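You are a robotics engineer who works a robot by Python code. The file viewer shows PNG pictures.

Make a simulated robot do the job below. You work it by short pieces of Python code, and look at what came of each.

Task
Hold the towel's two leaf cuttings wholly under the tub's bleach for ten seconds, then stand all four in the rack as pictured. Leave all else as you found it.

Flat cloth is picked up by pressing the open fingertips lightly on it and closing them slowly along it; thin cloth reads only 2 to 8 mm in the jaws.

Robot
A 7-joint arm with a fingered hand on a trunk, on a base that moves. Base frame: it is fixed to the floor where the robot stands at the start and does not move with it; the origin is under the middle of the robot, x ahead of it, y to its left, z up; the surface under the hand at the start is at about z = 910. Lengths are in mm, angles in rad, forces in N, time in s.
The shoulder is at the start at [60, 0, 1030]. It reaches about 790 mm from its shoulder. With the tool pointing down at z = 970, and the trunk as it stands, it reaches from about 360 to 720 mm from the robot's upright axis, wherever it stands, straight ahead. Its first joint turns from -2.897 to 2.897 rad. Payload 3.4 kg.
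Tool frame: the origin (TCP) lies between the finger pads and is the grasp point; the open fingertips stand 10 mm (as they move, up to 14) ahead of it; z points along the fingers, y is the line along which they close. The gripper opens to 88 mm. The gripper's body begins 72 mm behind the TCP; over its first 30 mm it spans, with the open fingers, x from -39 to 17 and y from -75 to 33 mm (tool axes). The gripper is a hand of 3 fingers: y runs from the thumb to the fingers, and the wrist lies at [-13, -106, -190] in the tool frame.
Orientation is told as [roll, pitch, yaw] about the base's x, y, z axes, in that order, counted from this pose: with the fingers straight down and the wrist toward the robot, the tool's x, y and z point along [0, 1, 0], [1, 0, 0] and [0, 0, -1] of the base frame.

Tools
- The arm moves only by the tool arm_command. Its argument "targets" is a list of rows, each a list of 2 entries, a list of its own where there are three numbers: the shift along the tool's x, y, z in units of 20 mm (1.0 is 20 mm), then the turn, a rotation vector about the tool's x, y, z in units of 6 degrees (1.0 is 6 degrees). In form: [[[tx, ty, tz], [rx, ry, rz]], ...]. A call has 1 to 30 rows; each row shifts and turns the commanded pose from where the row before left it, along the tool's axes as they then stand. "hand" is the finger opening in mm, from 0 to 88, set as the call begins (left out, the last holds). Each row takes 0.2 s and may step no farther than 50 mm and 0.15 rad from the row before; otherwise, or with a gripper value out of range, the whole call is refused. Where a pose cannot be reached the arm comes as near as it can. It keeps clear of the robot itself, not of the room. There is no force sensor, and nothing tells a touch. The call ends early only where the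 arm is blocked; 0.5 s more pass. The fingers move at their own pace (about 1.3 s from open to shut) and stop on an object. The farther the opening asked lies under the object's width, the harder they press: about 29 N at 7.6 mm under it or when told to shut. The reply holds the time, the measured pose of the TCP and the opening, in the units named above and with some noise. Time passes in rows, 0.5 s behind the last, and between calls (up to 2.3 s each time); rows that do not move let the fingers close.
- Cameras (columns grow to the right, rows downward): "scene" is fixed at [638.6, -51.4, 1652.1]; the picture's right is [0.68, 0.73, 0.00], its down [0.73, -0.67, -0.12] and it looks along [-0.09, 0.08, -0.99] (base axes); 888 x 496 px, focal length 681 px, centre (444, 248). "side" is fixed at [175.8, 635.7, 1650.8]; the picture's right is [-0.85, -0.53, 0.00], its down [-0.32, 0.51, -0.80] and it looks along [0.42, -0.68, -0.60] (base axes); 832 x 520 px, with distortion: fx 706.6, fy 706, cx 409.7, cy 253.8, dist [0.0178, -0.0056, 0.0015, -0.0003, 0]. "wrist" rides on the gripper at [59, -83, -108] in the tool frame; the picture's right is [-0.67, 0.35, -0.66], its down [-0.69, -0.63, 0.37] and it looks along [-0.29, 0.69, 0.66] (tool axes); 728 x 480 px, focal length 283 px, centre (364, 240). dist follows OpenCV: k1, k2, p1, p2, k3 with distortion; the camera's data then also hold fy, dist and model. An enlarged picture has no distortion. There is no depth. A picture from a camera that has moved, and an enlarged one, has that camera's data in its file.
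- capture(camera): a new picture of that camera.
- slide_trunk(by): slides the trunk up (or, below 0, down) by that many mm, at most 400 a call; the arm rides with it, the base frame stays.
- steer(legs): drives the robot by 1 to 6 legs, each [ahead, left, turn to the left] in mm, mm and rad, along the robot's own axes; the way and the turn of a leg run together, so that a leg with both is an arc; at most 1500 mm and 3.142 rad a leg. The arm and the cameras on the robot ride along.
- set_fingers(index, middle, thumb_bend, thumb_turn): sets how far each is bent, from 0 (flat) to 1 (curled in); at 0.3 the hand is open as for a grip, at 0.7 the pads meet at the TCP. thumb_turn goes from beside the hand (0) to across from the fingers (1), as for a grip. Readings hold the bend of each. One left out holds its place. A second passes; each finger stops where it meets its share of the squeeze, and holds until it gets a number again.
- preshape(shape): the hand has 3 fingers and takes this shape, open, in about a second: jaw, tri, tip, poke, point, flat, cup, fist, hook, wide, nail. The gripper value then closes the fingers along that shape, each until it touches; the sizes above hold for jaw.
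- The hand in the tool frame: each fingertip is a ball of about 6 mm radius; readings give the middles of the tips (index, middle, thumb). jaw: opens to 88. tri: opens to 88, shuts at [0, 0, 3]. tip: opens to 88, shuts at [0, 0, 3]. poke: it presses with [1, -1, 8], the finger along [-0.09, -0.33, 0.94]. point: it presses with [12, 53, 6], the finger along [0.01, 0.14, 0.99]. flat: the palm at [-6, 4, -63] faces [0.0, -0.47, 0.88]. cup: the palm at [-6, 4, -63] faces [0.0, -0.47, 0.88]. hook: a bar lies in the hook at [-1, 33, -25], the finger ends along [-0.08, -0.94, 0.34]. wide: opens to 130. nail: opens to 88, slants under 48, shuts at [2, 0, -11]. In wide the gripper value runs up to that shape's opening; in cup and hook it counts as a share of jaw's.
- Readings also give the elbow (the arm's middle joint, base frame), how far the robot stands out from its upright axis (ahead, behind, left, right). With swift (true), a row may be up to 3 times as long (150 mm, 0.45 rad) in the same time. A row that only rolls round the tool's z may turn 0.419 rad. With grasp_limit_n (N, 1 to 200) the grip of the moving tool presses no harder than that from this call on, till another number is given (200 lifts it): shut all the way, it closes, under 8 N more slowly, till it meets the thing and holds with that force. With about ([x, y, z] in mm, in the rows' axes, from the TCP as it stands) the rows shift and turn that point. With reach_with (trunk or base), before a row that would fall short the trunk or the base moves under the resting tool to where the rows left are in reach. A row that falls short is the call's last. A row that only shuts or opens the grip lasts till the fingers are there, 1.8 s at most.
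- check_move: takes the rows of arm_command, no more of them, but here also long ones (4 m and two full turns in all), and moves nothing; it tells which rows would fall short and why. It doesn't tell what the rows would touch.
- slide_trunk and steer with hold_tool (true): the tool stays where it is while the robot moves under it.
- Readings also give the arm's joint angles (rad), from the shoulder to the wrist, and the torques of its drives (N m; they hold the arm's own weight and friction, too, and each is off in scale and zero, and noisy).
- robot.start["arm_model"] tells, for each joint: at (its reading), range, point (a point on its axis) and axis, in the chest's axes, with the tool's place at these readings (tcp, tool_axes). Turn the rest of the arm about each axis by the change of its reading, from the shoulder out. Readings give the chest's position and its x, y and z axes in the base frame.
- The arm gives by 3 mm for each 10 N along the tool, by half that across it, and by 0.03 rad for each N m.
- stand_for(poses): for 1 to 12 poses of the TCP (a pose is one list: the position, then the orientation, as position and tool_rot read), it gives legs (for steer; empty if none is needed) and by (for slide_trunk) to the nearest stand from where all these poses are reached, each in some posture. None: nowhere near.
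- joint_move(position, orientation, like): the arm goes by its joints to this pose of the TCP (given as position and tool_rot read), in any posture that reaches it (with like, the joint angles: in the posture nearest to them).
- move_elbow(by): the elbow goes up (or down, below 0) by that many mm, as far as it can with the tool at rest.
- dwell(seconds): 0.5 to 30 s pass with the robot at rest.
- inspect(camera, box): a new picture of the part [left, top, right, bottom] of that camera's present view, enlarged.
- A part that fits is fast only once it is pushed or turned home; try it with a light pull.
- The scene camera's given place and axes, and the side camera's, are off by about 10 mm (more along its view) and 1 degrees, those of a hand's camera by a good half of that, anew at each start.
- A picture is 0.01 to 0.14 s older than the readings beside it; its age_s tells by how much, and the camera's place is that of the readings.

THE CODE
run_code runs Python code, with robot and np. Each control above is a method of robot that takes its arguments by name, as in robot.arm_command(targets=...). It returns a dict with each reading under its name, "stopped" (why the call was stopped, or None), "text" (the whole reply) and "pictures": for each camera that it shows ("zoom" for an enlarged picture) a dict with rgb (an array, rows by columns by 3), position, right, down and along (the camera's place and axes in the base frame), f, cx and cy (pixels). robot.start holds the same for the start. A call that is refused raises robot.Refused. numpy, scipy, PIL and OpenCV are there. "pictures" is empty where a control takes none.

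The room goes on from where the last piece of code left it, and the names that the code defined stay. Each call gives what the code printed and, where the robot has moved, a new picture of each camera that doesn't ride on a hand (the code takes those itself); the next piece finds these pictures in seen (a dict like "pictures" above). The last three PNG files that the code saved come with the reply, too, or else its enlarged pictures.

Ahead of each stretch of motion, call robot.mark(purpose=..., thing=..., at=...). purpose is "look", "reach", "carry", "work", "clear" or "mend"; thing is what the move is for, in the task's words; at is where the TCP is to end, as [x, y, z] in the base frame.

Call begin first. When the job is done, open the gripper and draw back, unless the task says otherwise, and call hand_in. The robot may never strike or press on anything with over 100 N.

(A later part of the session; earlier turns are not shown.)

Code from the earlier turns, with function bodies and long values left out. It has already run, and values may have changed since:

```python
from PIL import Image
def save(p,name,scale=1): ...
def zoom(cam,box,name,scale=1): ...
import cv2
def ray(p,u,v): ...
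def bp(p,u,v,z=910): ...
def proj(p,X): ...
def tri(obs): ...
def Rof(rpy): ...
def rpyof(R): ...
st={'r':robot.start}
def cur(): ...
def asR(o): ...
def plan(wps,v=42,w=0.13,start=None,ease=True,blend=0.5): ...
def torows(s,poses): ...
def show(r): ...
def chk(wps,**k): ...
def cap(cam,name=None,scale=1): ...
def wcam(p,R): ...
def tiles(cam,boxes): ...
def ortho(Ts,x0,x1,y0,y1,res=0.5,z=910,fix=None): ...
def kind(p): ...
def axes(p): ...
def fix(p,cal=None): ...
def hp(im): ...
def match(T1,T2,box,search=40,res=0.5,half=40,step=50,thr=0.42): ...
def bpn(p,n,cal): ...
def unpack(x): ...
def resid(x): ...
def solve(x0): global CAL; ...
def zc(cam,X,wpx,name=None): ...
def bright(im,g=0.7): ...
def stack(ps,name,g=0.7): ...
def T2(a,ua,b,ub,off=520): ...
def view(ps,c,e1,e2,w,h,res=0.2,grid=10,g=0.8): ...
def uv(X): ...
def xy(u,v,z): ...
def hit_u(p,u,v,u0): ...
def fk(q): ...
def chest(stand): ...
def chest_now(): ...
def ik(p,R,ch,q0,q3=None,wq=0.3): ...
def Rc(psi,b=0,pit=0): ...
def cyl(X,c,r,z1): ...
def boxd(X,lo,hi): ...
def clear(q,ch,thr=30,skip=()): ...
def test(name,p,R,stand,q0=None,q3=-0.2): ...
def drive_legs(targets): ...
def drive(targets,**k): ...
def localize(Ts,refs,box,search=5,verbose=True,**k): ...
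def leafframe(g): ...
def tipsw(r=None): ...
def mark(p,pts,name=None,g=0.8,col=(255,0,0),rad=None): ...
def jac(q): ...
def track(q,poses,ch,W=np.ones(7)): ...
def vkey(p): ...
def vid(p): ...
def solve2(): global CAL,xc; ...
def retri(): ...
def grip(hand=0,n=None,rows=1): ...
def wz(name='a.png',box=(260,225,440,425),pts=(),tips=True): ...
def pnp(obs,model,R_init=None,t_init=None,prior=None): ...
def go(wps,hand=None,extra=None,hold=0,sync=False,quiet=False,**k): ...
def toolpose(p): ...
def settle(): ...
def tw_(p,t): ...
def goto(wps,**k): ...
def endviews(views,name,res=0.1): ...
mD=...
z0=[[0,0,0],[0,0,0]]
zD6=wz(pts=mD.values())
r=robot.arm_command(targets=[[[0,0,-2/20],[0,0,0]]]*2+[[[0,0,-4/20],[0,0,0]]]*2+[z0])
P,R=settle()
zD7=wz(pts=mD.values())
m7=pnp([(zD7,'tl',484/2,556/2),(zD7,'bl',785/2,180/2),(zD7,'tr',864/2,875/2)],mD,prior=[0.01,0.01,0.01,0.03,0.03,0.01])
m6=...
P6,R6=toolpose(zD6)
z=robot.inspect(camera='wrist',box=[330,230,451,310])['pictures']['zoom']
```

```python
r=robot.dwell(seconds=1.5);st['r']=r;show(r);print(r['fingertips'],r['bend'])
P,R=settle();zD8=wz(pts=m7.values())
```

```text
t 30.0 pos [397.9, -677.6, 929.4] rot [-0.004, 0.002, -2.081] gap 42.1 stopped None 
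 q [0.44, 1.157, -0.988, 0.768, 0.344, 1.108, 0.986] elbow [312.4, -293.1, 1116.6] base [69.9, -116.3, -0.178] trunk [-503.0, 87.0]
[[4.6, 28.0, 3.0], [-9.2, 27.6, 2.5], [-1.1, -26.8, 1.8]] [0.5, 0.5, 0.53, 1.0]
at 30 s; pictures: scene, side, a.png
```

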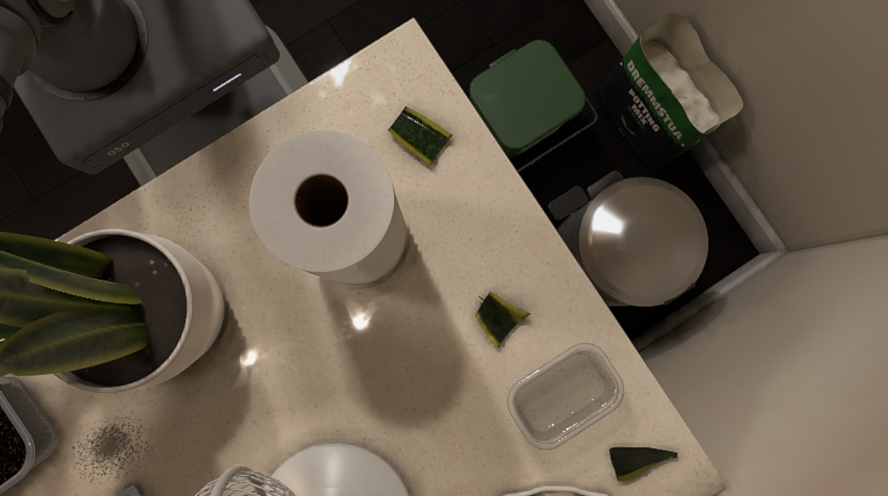

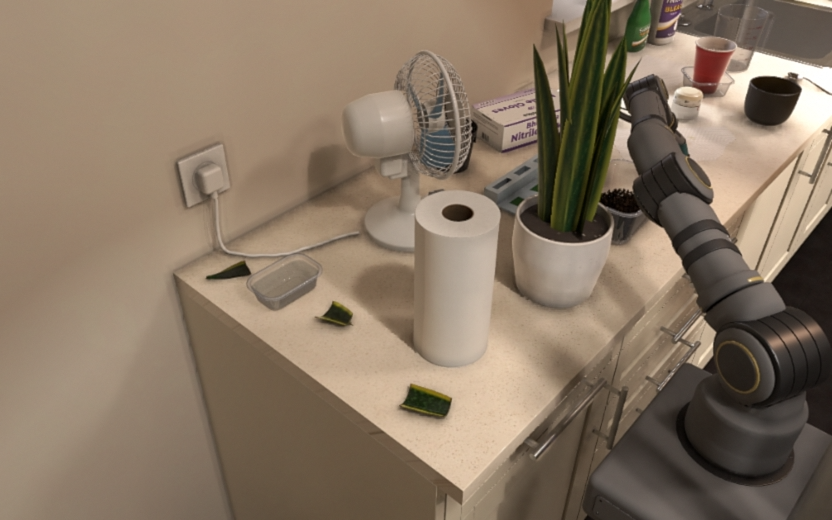

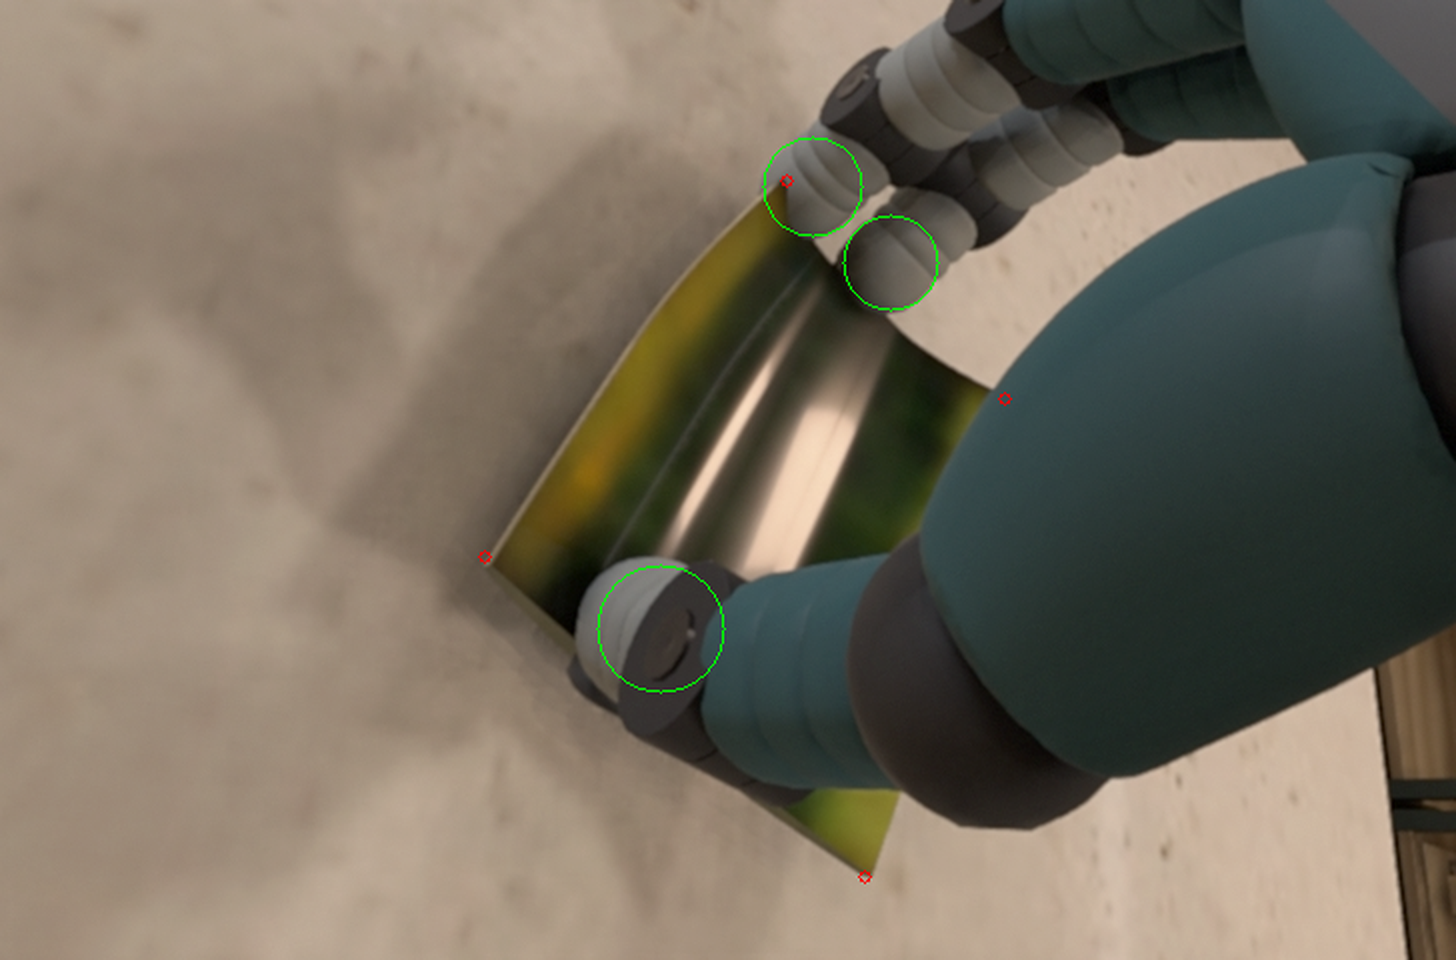

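```python
def sim(wps,ch=None,q=None,start=None,thr=25,skip=('counter',),every=2,**k):
    ch=ch or chest_now();q=st['r']['joint angles'] if q is None else q
    s,ps=plan(wps,start=start,**k);out=track(q,ps,ch);worst={}
    for i,(qq,e) in enumerate(out):
        c,el,wr=clear(qq,ch,thr,skip)
        for n,(d,w) in c.items():
            if n not in worst or d<worst[n][0]: worst[n]=(d,w,i)
        if every and (i%every==0 or i==len(out)-1): print(i,np.round(qq,2).tolist(),'e%.0f'%e,el,wr,c)
    Q=np.array([o[0] for o in out]);print('rows',len(ps),'maxerr %.1f'%max(o[1] for o in out),'max dq',np.abs(np.diff(Q,axis=0)).max(0) if len(Q)>1 else 0,'worst',worst,'end',np.round(Q[-1],2).tolist())
    return Q[-1],ps[-1]
W=lambda u,v,z,psi,b=0,pit=0,*a:(xy(u,v,z),Rc(psi,b,pit),*a)
wa=[W(156,-822,960,-109,0,0,20),W(60,-780,1020,-112,4),W(-35,-650,1065,-115,8),W(-62,-480,1080,-112,8),W(-50,-320,1080,-105,8)]
q1,e1=sim(wa,every=3)
L=(-231,-112,1030);sh=xy(L[0],L[1],0)-xy(-264.3,-332.2,0)
wb=[W(90,-45,1030,-95,8),W(250,-45,1000,-92,10),W(390,-90,980,-91,12),W(446,-96,965,-91,12),W(446,-96,926,-91,12)]
q2,e2=sim(wb,ch=chest(L),q=q1,start=(e1[0]+sh,e1[1]),every=3)
```

```text
0 [0.42, 1.13, -0.99, 0.79, 0.34, 1.11, 0.98] e0 [   7. -460. 1124.] [ 180. -719. 1130.] {}
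3 [0.19, 0.82, -1.11, 1.28, 0.27, 0.96, 0.88] e0 [ -12. -402. 1197.] [ 112. -688. 1188.] {'leaves': (23, 'fore')}
6 [-0.4, 0.47, -1.56, 1.8, 0.03, 0.85, 0.97] e0 [ -81. -318. 1262.] [  28. -609. 1229.] {}
9 [-1.21, 0.67, -2.34, 2.17, 0.07, 0.93, 0.89] e0 [-131. -210. 1250.] [ -32. -506. 1254.] {}
12 [-1.54, 1.1, -2.56, 2.37, 0.15, 1.22, 0.84] e0 [-180. -115. 1174.] [ -55. -387. 1264.] {'leaves': (23, 'hand6')}
15 [-1.78, 1.45, -2.55, 2.36, 0.23, 1.59, 0.91] e0 [-240.  -81. 1091.] [ -60. -267. 1266.] {}
17 [-1.87, 1.55, -2.5, 2.28, 0.29, 1.76, 0.97] e0 [-260.  -79. 1063.] [ -60. -208. 1266.] {}
rows 18 maxerr 2.6 max dq [0.36 0.15 0.33 0.24 0.1  0.12 0.06] worst {'leaves': (18, 'hand6', 13)} end [-1.87, 1.55, -2.5, 2.28, 0.29, 1.76, 0.97]
0 [-1.86, 1.55, -2.45, 2.27, 0.36, 1.75, 0.99] e0 [-223.  143. 1061.] [ -13.   21. 1258.] {}
3 [-1.73, 1.53, -2.16, 2.07, 0.67, 1.66, 1.1] e0 [-184.  148. 1059.] [  74.   63. 1213.] {}
6 [-1.39, 1.46, -1.96, 1.71, 0.84, 1.55, 1.2] e0 [ -94.  135. 1072.] [ 187.   63. 1189.] {}
9 [-0.96, 1.42, -1.83, 1.21, 0.94, 1.51, 1.32] e0 [   3.   79. 1079.] [ 298.   31. 1170.] {}
12 [0.51, 1.32, -1.57, 0.03, 1.16, 2.0, 2.36] e398 [  33. -266. 1094.] [ 307. -395. 1170.] {'pot': (-3, 'hand9'), 'leaves': (-34, 'fore'), 'fan': (-30, 'hand0')}
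13 [1.56, 1.5, -1.27, 0.03, 1.46, 2.01, 3.0] e799 [-199. -373. 1039.] [-173. -683. 1068.] {}
rows 14 maxerr 799.4 max dq [1.04 0.17 0.29 0.51 0.3  0.39 0.78] worst {'pot': (-3, 'hand9', 12), 'leaves': (-34, 'fore', 12), 'fan': (-30, 'hand0', 12)} end [1.56, 1.5, -1.27, 0.03, 1.46, 2.01, 3.0]
at 30 s; pictures: none, as the robot has not moved
```

```python
wa=[W(156,-822,960,-109,0,0,20),W(120,-820,1015,-109,5)]
q1,e1=sim(wa,every=3)
b0=np.array([-264.3,-332.2,1030]);b1=np.array([-372,-125,1030])
for t in (0.25,0.5,0.75,1): print(clear(q1,chest(b0+(b1-b0)*t),40,('counter',)))
sh=xy(*b1)-xy(*b0)
wb=[W(-45,-500,1015,-108,10),W(-45,-300,1015,-102,10),W(20,-110,1010,-95,10),W(140,-55,960,-92,11)]
q2,e2=sim(wb,ch=chest(b1),q=q1,start=(e1[0]+sh,e1[1]),every=2)
b2=np.array([-231,-112,1030])
for t in (0.25,0.5,0.75,1): print(clear(q2,chest(b1+(b2-b1)*t),40,('counter',)))
b3=np.array([-231,-112,1090]);sh=xy(*b3)-xy(*b1)
wc=[W(400,-85,985,-91,12),W(446,-96,965,-91,12),W(446,-96,926,-91,12)]
q3_,e3=sim(wc,ch=chest(b3),q=q2,start=(e2[0]+sh,e2[1]),every=1)
```

```text
0 [0.42, 1.14, -0.99, 0.8, 0.34, 1.11, 0.98] e0 [   7. -460. 1123.] [ 181. -720. 1127.] {}
3 [0.35, 0.93, -1.04, 1.0, 0.33, 1.05, 0.89] e0 [  -8. -436. 1173.] [ 138. -712. 1192.] {}
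4 [0.34, 0.89, -1.05, 1.04, 0.32, 1.04, 0.87] e0 [ -13. -432. 1182.] [ 127. -710. 1203.] {}
rows 5 maxerr 0.0 max dq [0.04 0.11 0.02 0.12 0.01 0.05 0.05] worst {} end [0.34, 0.89, -1.05, 1.04, 0.32, 1.04, 0.87]
({'leaves': (35, 'fore')}, array([ -40., -379., 1182.]), array([ 100., -658., 1203.]))
({'leaves': (34, 'fore')}, array([ -67., -327., 1182.]), array([  73., -606., 1203.]))
({'leaves': (36, 'fore')}, array([ -94., -275., 1182.]), array([  46., -554., 1203.]))
({'leaves': (36, 'fore')}, array([-120., -224., 1182.]), array([  19., -503., 1203.]))
0 [0.23, 0.81, -1.09, 1.21, 0.29, 0.96, 0.87] e0 [-124. -200. 1199.] [   7. -484. 1203.] {}
2 [-0.25, 0.54, -1.35, 1.73, 0.13, 0.76, 0.95] e0 [-166. -123. 1249.] [ -42. -406. 1200.] {'leaves': (19, 'hand6')}
4 [-0.87, 0.48, -1.78, 2.02, 0.01, 0.73, 1.09] e0 [-213.  -60. 1265.] [ -59. -324. 1200.] {}
6 [-1.33, 0.65, -2.07, 2.21, 0.09, 0.81, 1.12] e0 [-248.    7. 1248.] [ -64. -241. 1200.] {}
8 [-1.59, 0.83, -2.11, 2.28, 0.18, 0.95, 1.19] e0 [-286.   55. 1219.] [ -60. -160. 1199.] {}
10 [-1.71, 0.93, -2.01, 2.2, 0.25, 1.09, 1.32] e0 [-308.   77. 1198.] [ -39.  -83. 1197.] {}
12 [-1.73, 0.98, -1.87, 2.05, 0.32, 1.22, 1.44] e0 [-313.   88. 1184.] [ -15.   -7. 1194.] {}
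14 [-1.49, 1.01, -1.63, 1.79, 0.38, 1.23, 1.53] e0 [-260.   91. 1171.] [  46.   29. 1166.] {}
16 [-1.29, 1.08, -1.48, 1.55, 0.44, 1.25, 1.59] e0 [-215.   88. 1150.] [  95.   53. 1144.] {}
rows 17 maxerr 0.0 max dq [0.31 0.14 0.22 0.29 0.09 0.12 0.08] worst {'leaves': (19, 'hand6', 2)} end [-1.29, 1.08, -1.48, 1.55, 0.44, 1.25, 1.59]
({'roll': (23, 'hand9')}, array([-180.,   91., 1150.]), array([ 130.,   56., 1144.]))
({'roll': (28, 'hand9')}, array([-145.,   94., 1150.]), array([ 166.,   59., 1144.]))
({}, array([-110.,   98., 1150.]), array([ 201.,   62., 1144.]))
({}, array([ -74.,  101., 1150.]), array([ 236.,   66., 1144.]))
0 [-1.23, 1.1, -1.45, 1.49, 0.45, 1.25, 1.58] e0 [ -59.   96. 1206.] [ 251.   60. 1199.] {}
1 [-1.08, 1.14, -1.39, 1.34, 0.47, 1.25, 1.58] e0 [ -27.   82. 1194.] [ 283.   47. 1189.] {}
2 [-0.92, 1.19, -1.34, 1.16, 0.5, 1.27, 1.59] e0 [   5.   62. 1179.] [ 316.   35. 1179.] {}
3 [-0.74, 1.26, -1.3, 0.93, 0.52, 1.32, 1.62] e0 [  37.   33. 1161.] [ 349.   23. 1168.] {}
4 [-0.49, 1.37, -1.26, 0.51, 0.55, 1.44, 1.7] e0 [  72.  -19. 1132.] [ 382.   14. 1154.] {}
5 [-0.68, 1.35, -1.25, 0.91, 0.54, 1.24, 1.62] e40 [  49.   24. 1138.] [ 360.    3. 1118.] {'tub': (1, 'hand10')}
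6 [-0.26, 1.52, -1.23, 0.1, 0.56, 1.54, 1.84] e7 [  90.  -76. 1092.] [ 390.   10. 1108.] {'tub': (-8, 'hand10')}
rows 7 maxerr 40.4 max dq [0.42 0.18 0.06 0.81 0.02 0.29 0.21] worst {'tub': (-8, 'hand10', 6)} end [-0.26, 1.52, -1.23, 0.1, 0.56, 1.54, 1.84]
at 30 s; pictures: none, as the robot has not moved
```

```python
robot.mark(purpose='carry',thing='square leaf cutting',at=xy(446,-96,926).tolist())
r=goto([W(156,-822,960,-109,0,0,16),W(120,-820,1015,-109,5,0,30)],hold=1)
print(r['fingertips'],r['bend']);zD9=wz()
```

```text
t 31.9 stopped None gap 41.7 q [0.332, 0.911, -1.086, 1.025, 0.368, 1.052, 0.848] 
 uv [ 120.28 -818.69 1014.86] err [ 0.28  1.31 -0.14] rot err [0.13 0.07 0.27] elbow [ -10. -429. 1179.] 
 tips [[115.9, -846.8, 1012.2], [102.9, -841.9, 1011.5], [129.4, -793.2, 1011.9]] tq [0.17, -11.22, -3.93, -3.84, -0.26, -0.31, 0.04]
[[4.6, 28.0, 3.0], [-9.2, 27.6, 2.5], [0.2, -27.1, 3.0]] [0.5, 0.5, 0.53, 1.0]
at 32 s; pictures: scene, side, a.png
```

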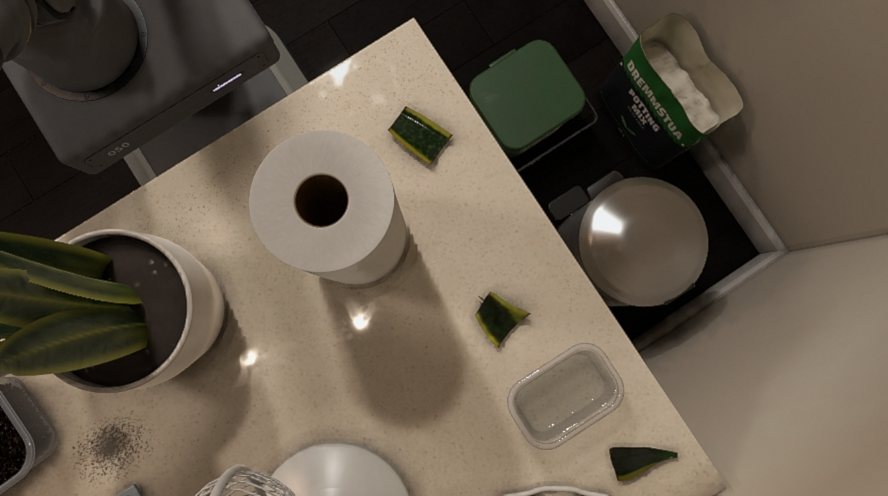

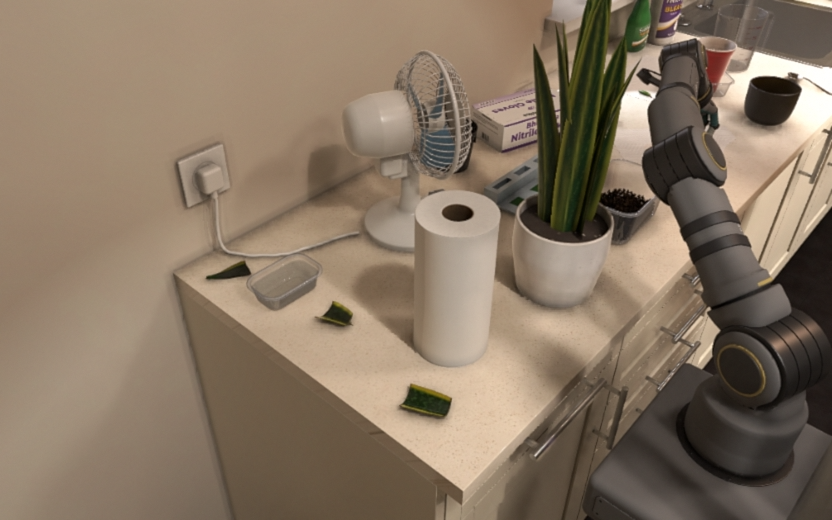

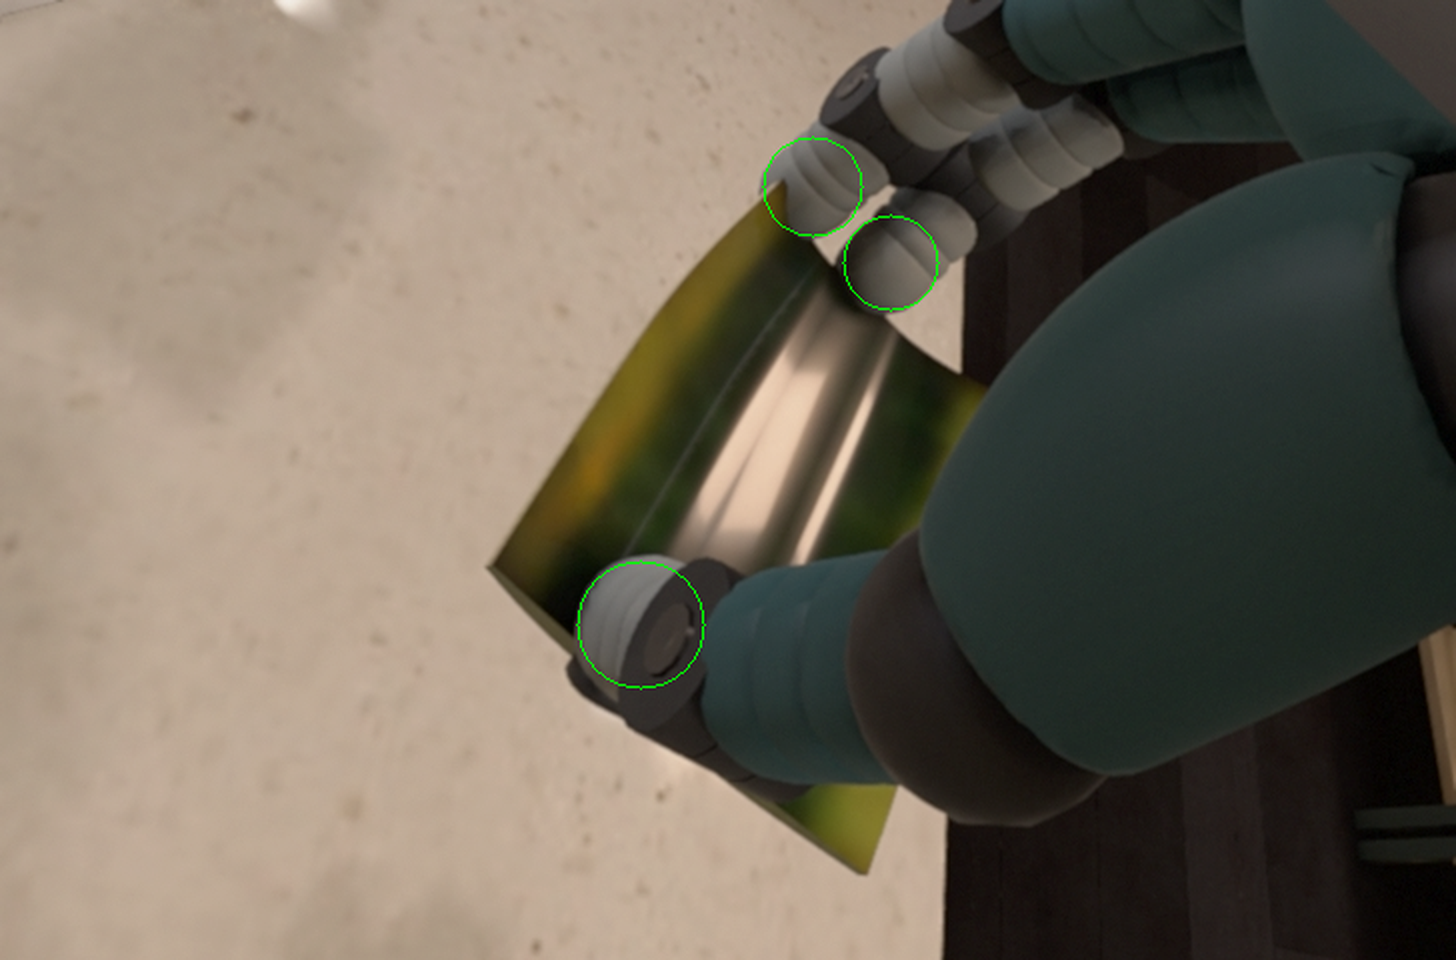

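```python
def crop(p,u,v,h=22,s=7): 
    im=bright(p['rgb'],0.6);return cv2.resize(im[int(v-h):int(v+h),int(u-h):int(u+h)],None,fx=s,fy=s,interpolation=cv2.INTER_CUBIC)
rows=[np.hstack([crop(p,u,v) for u,v in [(250,282),(395,100),(430,430),(298,335)]]) for p in (zD7,zD8,zD9)]
im=np.vstack(rows).copy()
for i in range(3):
    for j in range(4): cv2.drawMarker(im,(j*308+154,i*308+154),(255,0,0),cv2.MARKER_CROSS,14,1)
Image.fromarray(im).save('a.png')
```

```text
at 32 s; pictures: a.png
```

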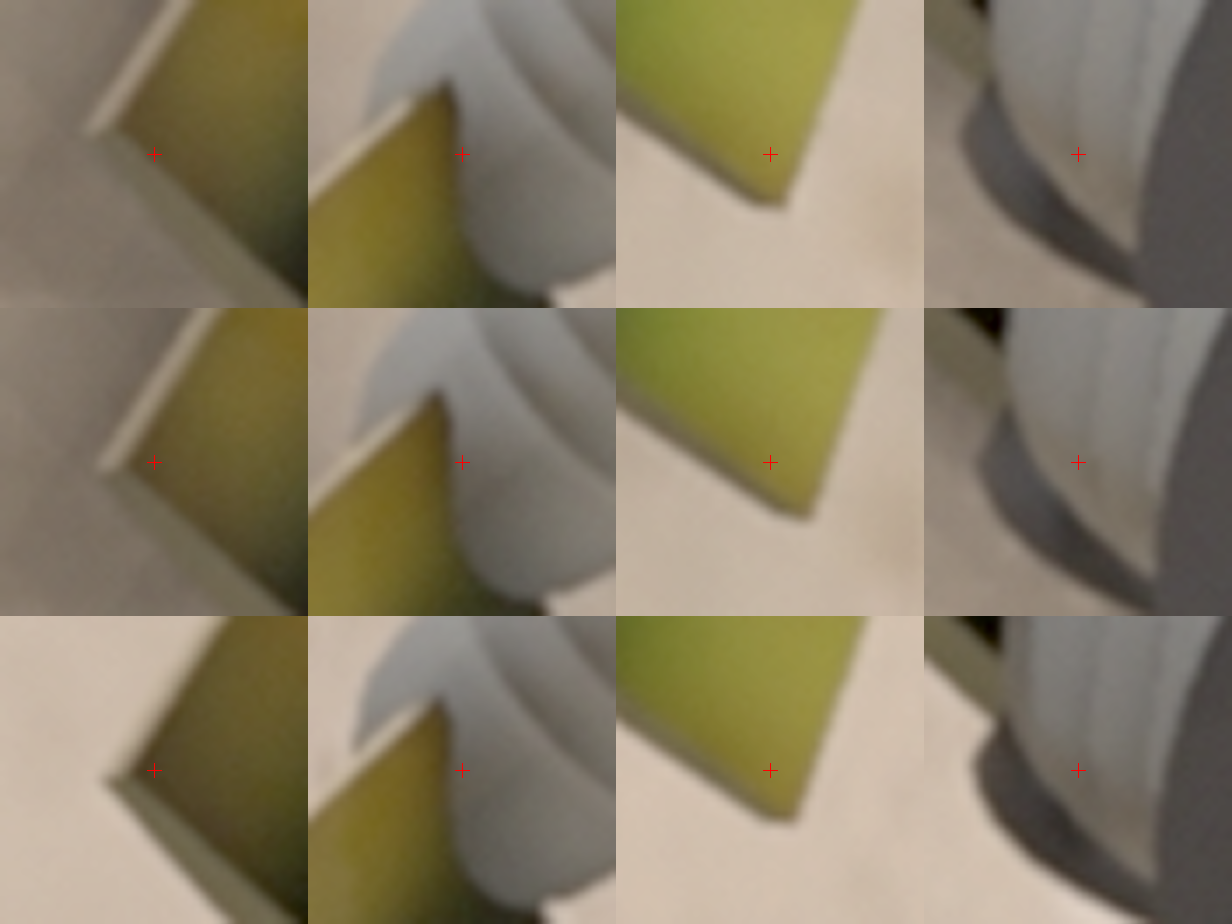

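```python
r=drive([(-372,-125,0)]);print(r['finger_gap'])
if r['finger_gap']>35 and not r['stopped']:
    wb=[W(-58,-500,1015,-108,10),W(-58,-320,1015,-102,10),W(10,-110,1005,-95,10),W(140,-48,965,-92,12)]
    settle();sim(wb,every=0)
    r=goto(wb);zD10=wz()
```

```text
[[-107.527, 207.243, -0.002]]
t 33.8 pos [293.4, -445.4, 1014.5] rot [0.088, -0.001, -2.079] gap 41.2 stopped None 
 q [0.33, 0.909, -1.087, 1.026, 0.368, 1.049, 0.85] elbow [231.7, -37.4, 1178.4] base [-0.7, 99.7, -0.177] trunk [-503.0, 87.0]
base uv [-372.37 -132.25    0.  ] dh 0.0028 [483.0, 272.0, 271.0, 539.0]
41.2
rows 18 maxerr 0.0 max dq [0.3  0.13 0.22 0.28 0.08 0.12 0.07] worst {} end [-1.31, 1.15, -1.55, 1.53, 0.53, 1.3, 1.56]
t 38.9 stopped None gap 0.0 q [-1.314, 1.189, -1.583, 1.534, 0.572, 1.312, 1.522] 
 uv [139.02 -49.16 964.36] err [-0.98 -1.16 -0.64] rot err [0.12 0.17 0.19] elbow [-218.   97. 1125.] 
 tips [[144.6, -49.1, 962.6], [130.7, -51.2, 960.0], [138.2, -45.6, 960.7]] tq [0.01, -9.75, -6.08, -1.88, -0.48, -0.14, 0.01]
at 39 s; pictures: scene, side, a.png
```

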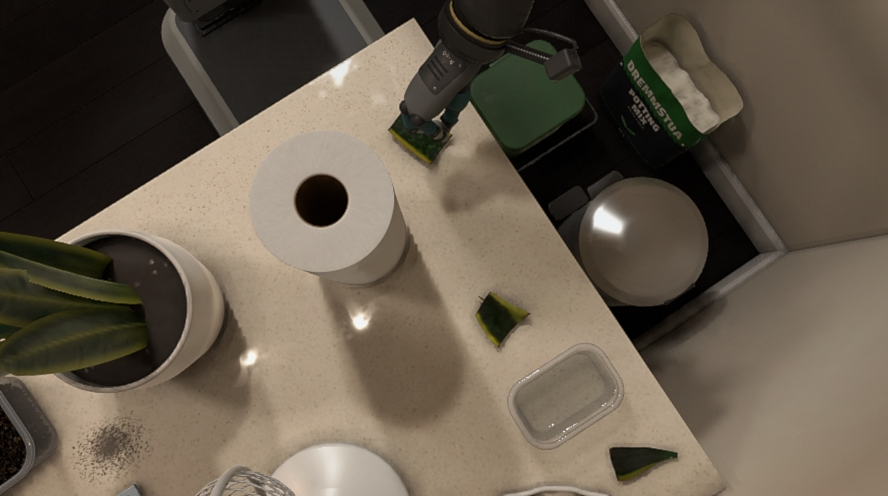

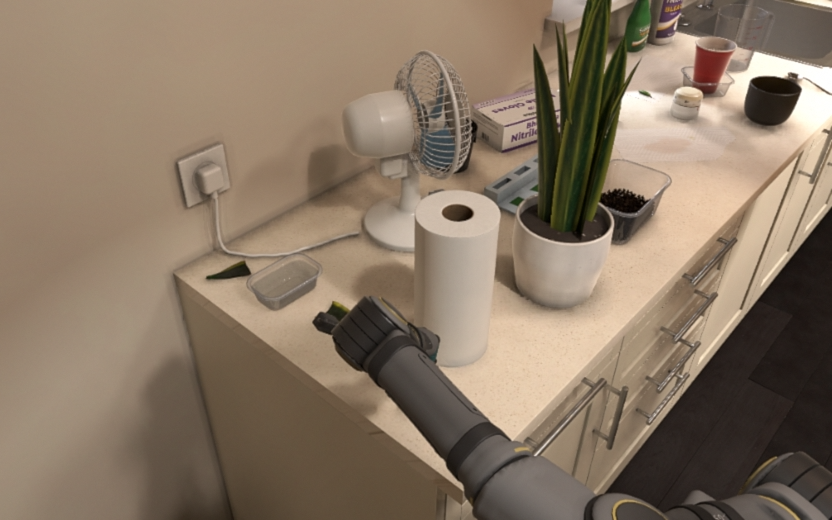

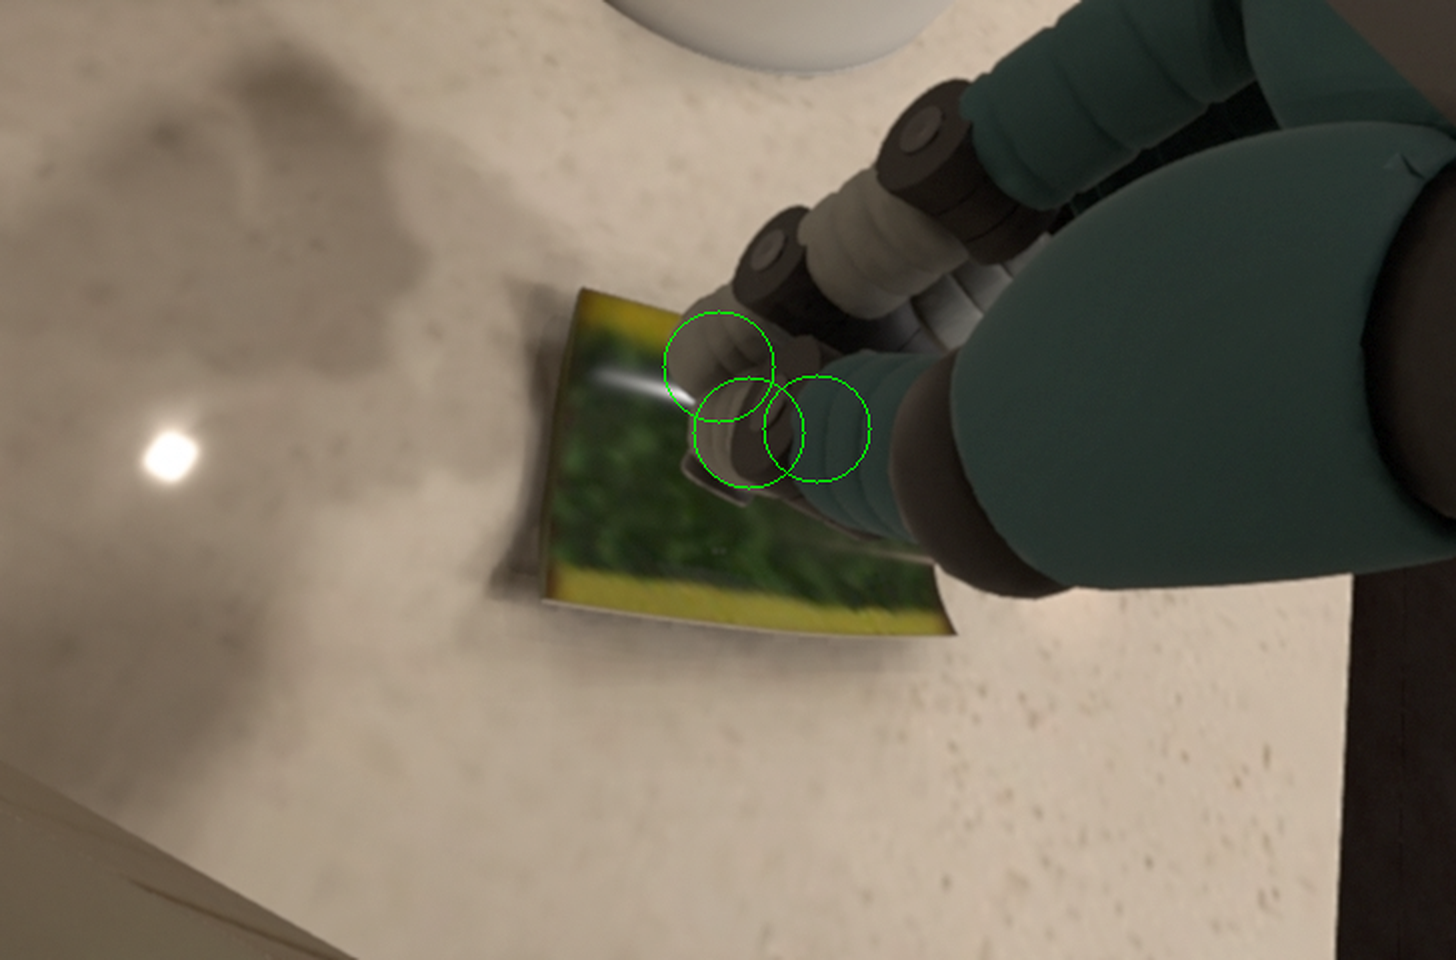

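```python
z=robot.inspect(camera='side',box=[500,190,832,520])['pictures']['zoom'];Image.fromarray(bright(z['rgb'],0.55)).resize((1456,910),Image.LANCZOS).save('a.png')
z=robot.inspect(camera='scene',box=[0,0,460,256])['pictures']['zoom'];Image.fromarray(bright(z['rgb'],0.5)).resize((1456,813),Image.LANCZOS).save('b.png')
z=cap('wrist');Image.fromarray(bright(z['rgb'],0.55)).resize((1456,960),Image.LANCZOS).save('c.png');w4=z
```

```text
at 39 s; pictures: a.png, b.png, c.png
```

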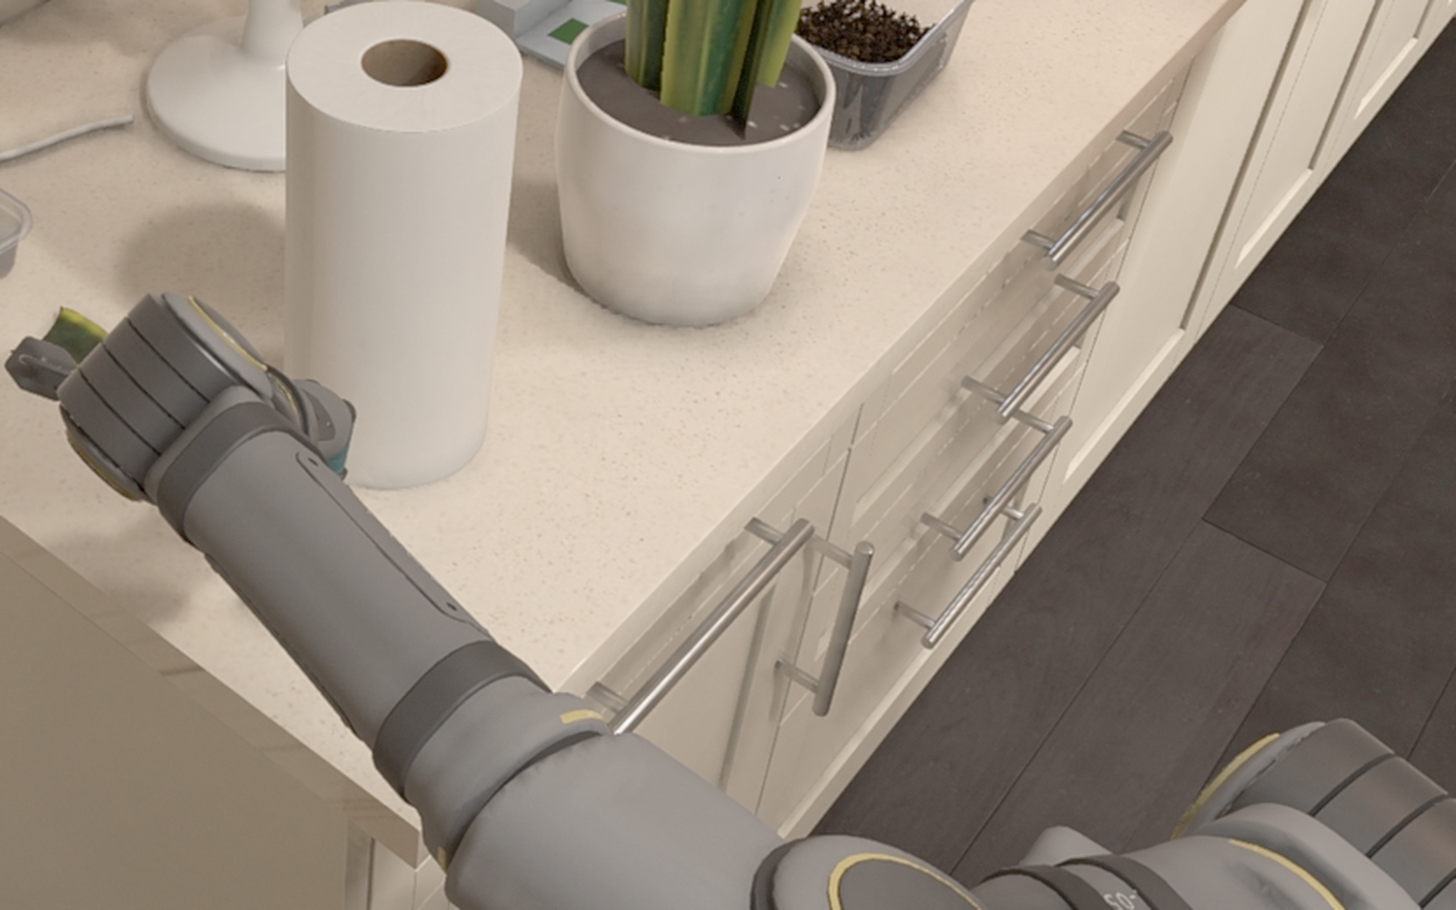

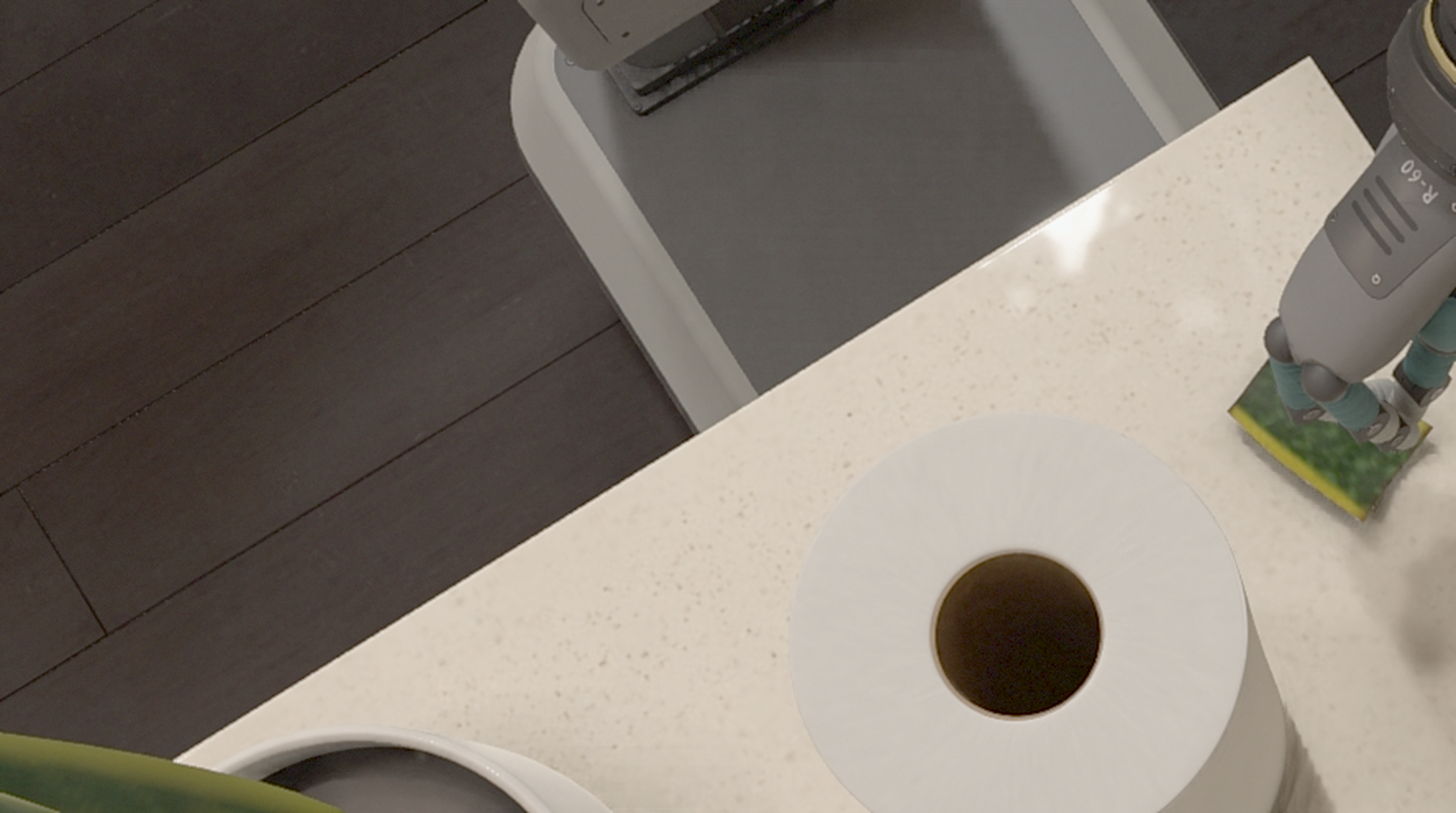

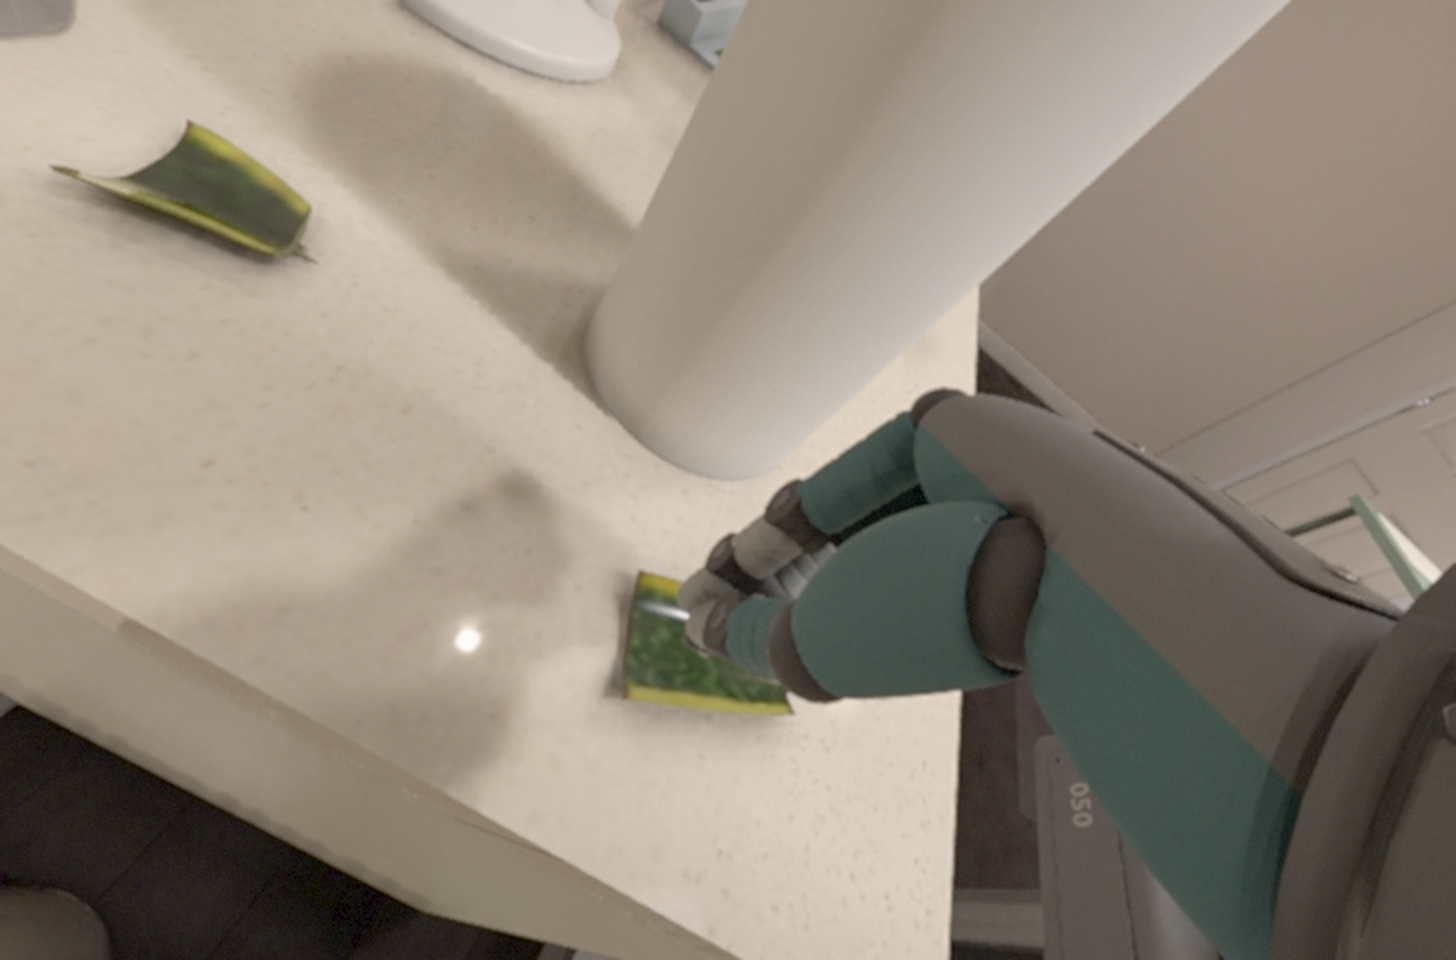

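```python
wl=[W(40,-55,975,-92,12),W(-105,-70,975,-90,12)]
settle();sim(wl,every=0)
Wc=wcam(*wl[-1][:2]);print(uv(Wc['position']),[proj(Wc,xy(u,v,0)).round() for u in (-130,80) for v in (0,-300,-700)])
robot.mark(purpose='mend',thing='fallen square leaf cutting',at=wl[-1][0].tolist())
r=goto(wl,hand=66)
z=cap('wrist');Image.fromarray(bright(z['rgb'],0.55)).resize((1456,960),Image.LANCZOS).save('c.png');w5=z
```

```text
rows 7 maxerr 0.0 max dq [0.18 0.06 0.09 0.18 0.03 0.05 0.01] worst {} end [-2.35, 1.32, -2.07, 2.46, 0.42, 1.36, 1.48]
[ -69.74   13.   1092.91] [array([185., 446.]), array([252., 349.]), array([307., 269.]), array([116., 408.]), array([200., 316.]), array([268., 242.])]
t 43.5 stopped None gap 66.0 q [-0.38, -0.386, 0.379, 2.456, -0.469, 1.391, 2.527] 
 uv [-104.87  -69.32  976.13] err [0.13 0.68 1.13] rot err [-0.26 -0.19 -0.29] elbow [-380. -143. 1281.] 
 tips [[-99.1, -107.8, 973.3], [-112.5, -108.7, 971.6], [-104.2, -28.9, 974.0]] tq [-0.33, -2.18, -0.85, -3.9, -0.34, 0.3, -0.03]
at 43 s; pictures: scene, side, c.png
```

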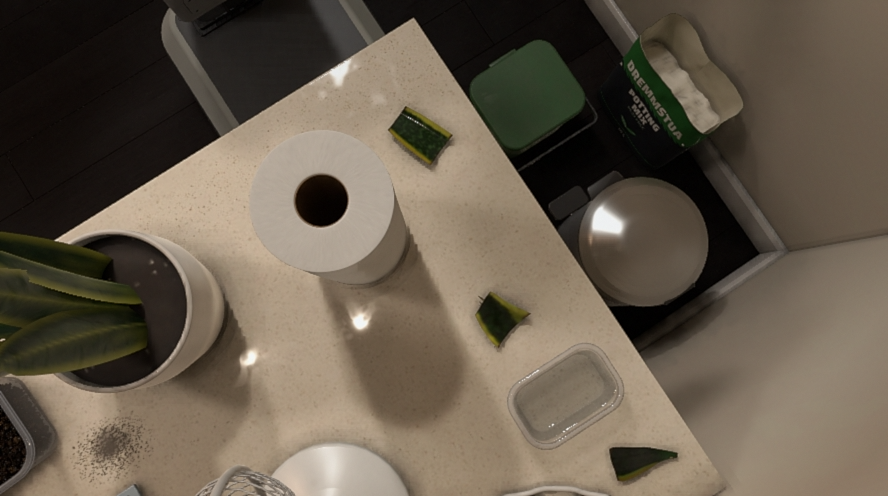

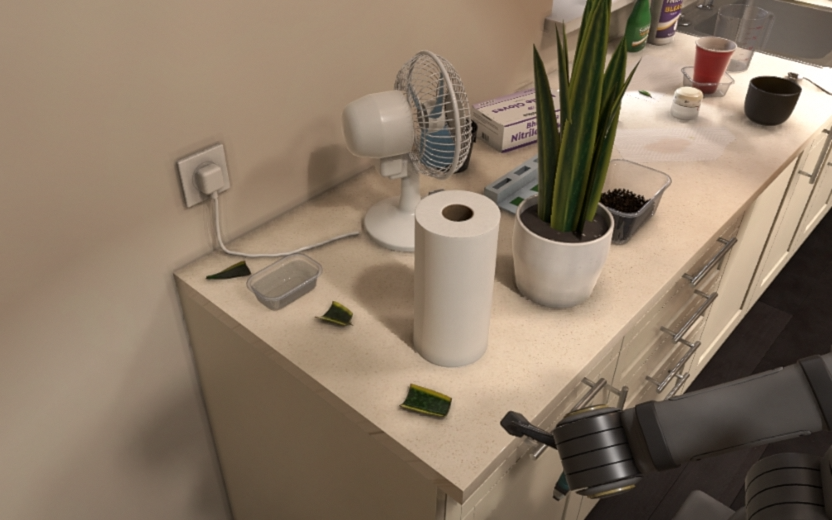

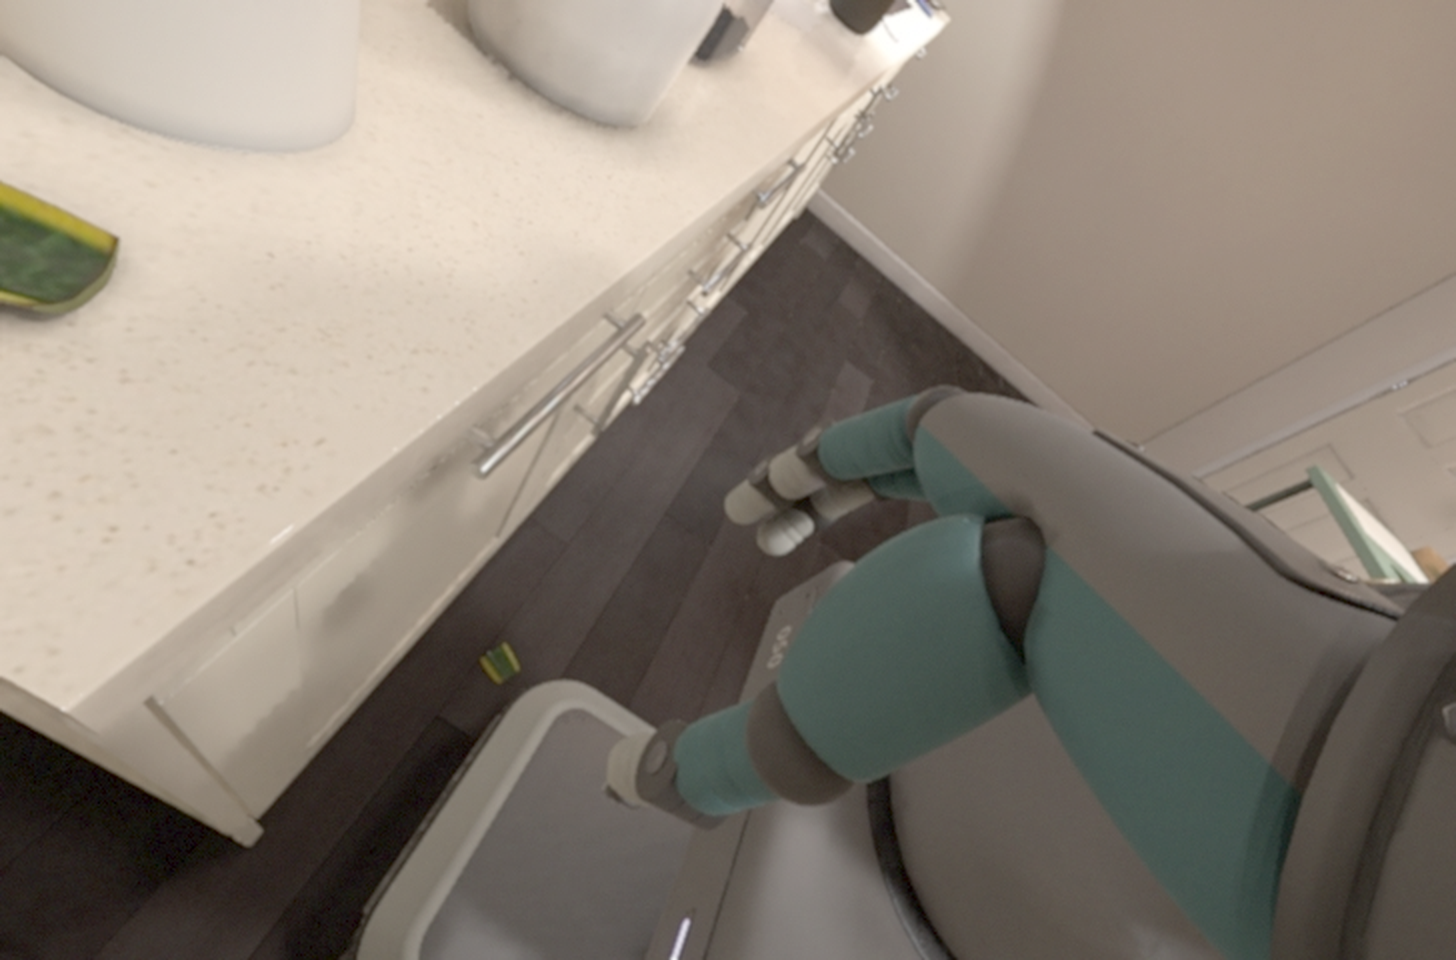

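```python
zF=robot.inspect(camera='wrist',box=[200,298,302,365])['pictures']['zoom'];Image.fromarray(bright(zF['rgb'],0.5)).resize((1456,960),Image.LANCZOS).save('a.png')
print(uv(bp(fix(w5),250,331.5,6)))
print([uv(bp(fix(w5),u/2,v/2,zz)) for u,v in [(262,825),(497,540)] for zz in (100,120)])
print([uv(bp(fix(w5),u/2,v/2,zz)) for u,v in [(365,915),(500,715),(560,680),(650,725)] for zz in (100,200)])
```

```text
[ -83.   -357.42    6.  ]
[array([ 35.46, -15.76, 100.  ]), array([ 33.4 , -15.27, 120.  ]), array([  54.92, -501.93,  100.  ]), array([  52.46, -491.66,  120.  ])]
[array([-131.6,    9.9,  100. ]), array([-125.1 ,    9.79,  200.  ]), array([-129.79, -260.54,  100.  ]), array([-123.47, -233.45,  200.  ]), array([-180.46, -355.41,  100.  ]), array([-169.05, -318.78,  200.  ]), array([-359.13, -375.32,  100.  ]), array([-329.74, -336.68,  200.  ])]
at 43 s; pictures: a.png
```

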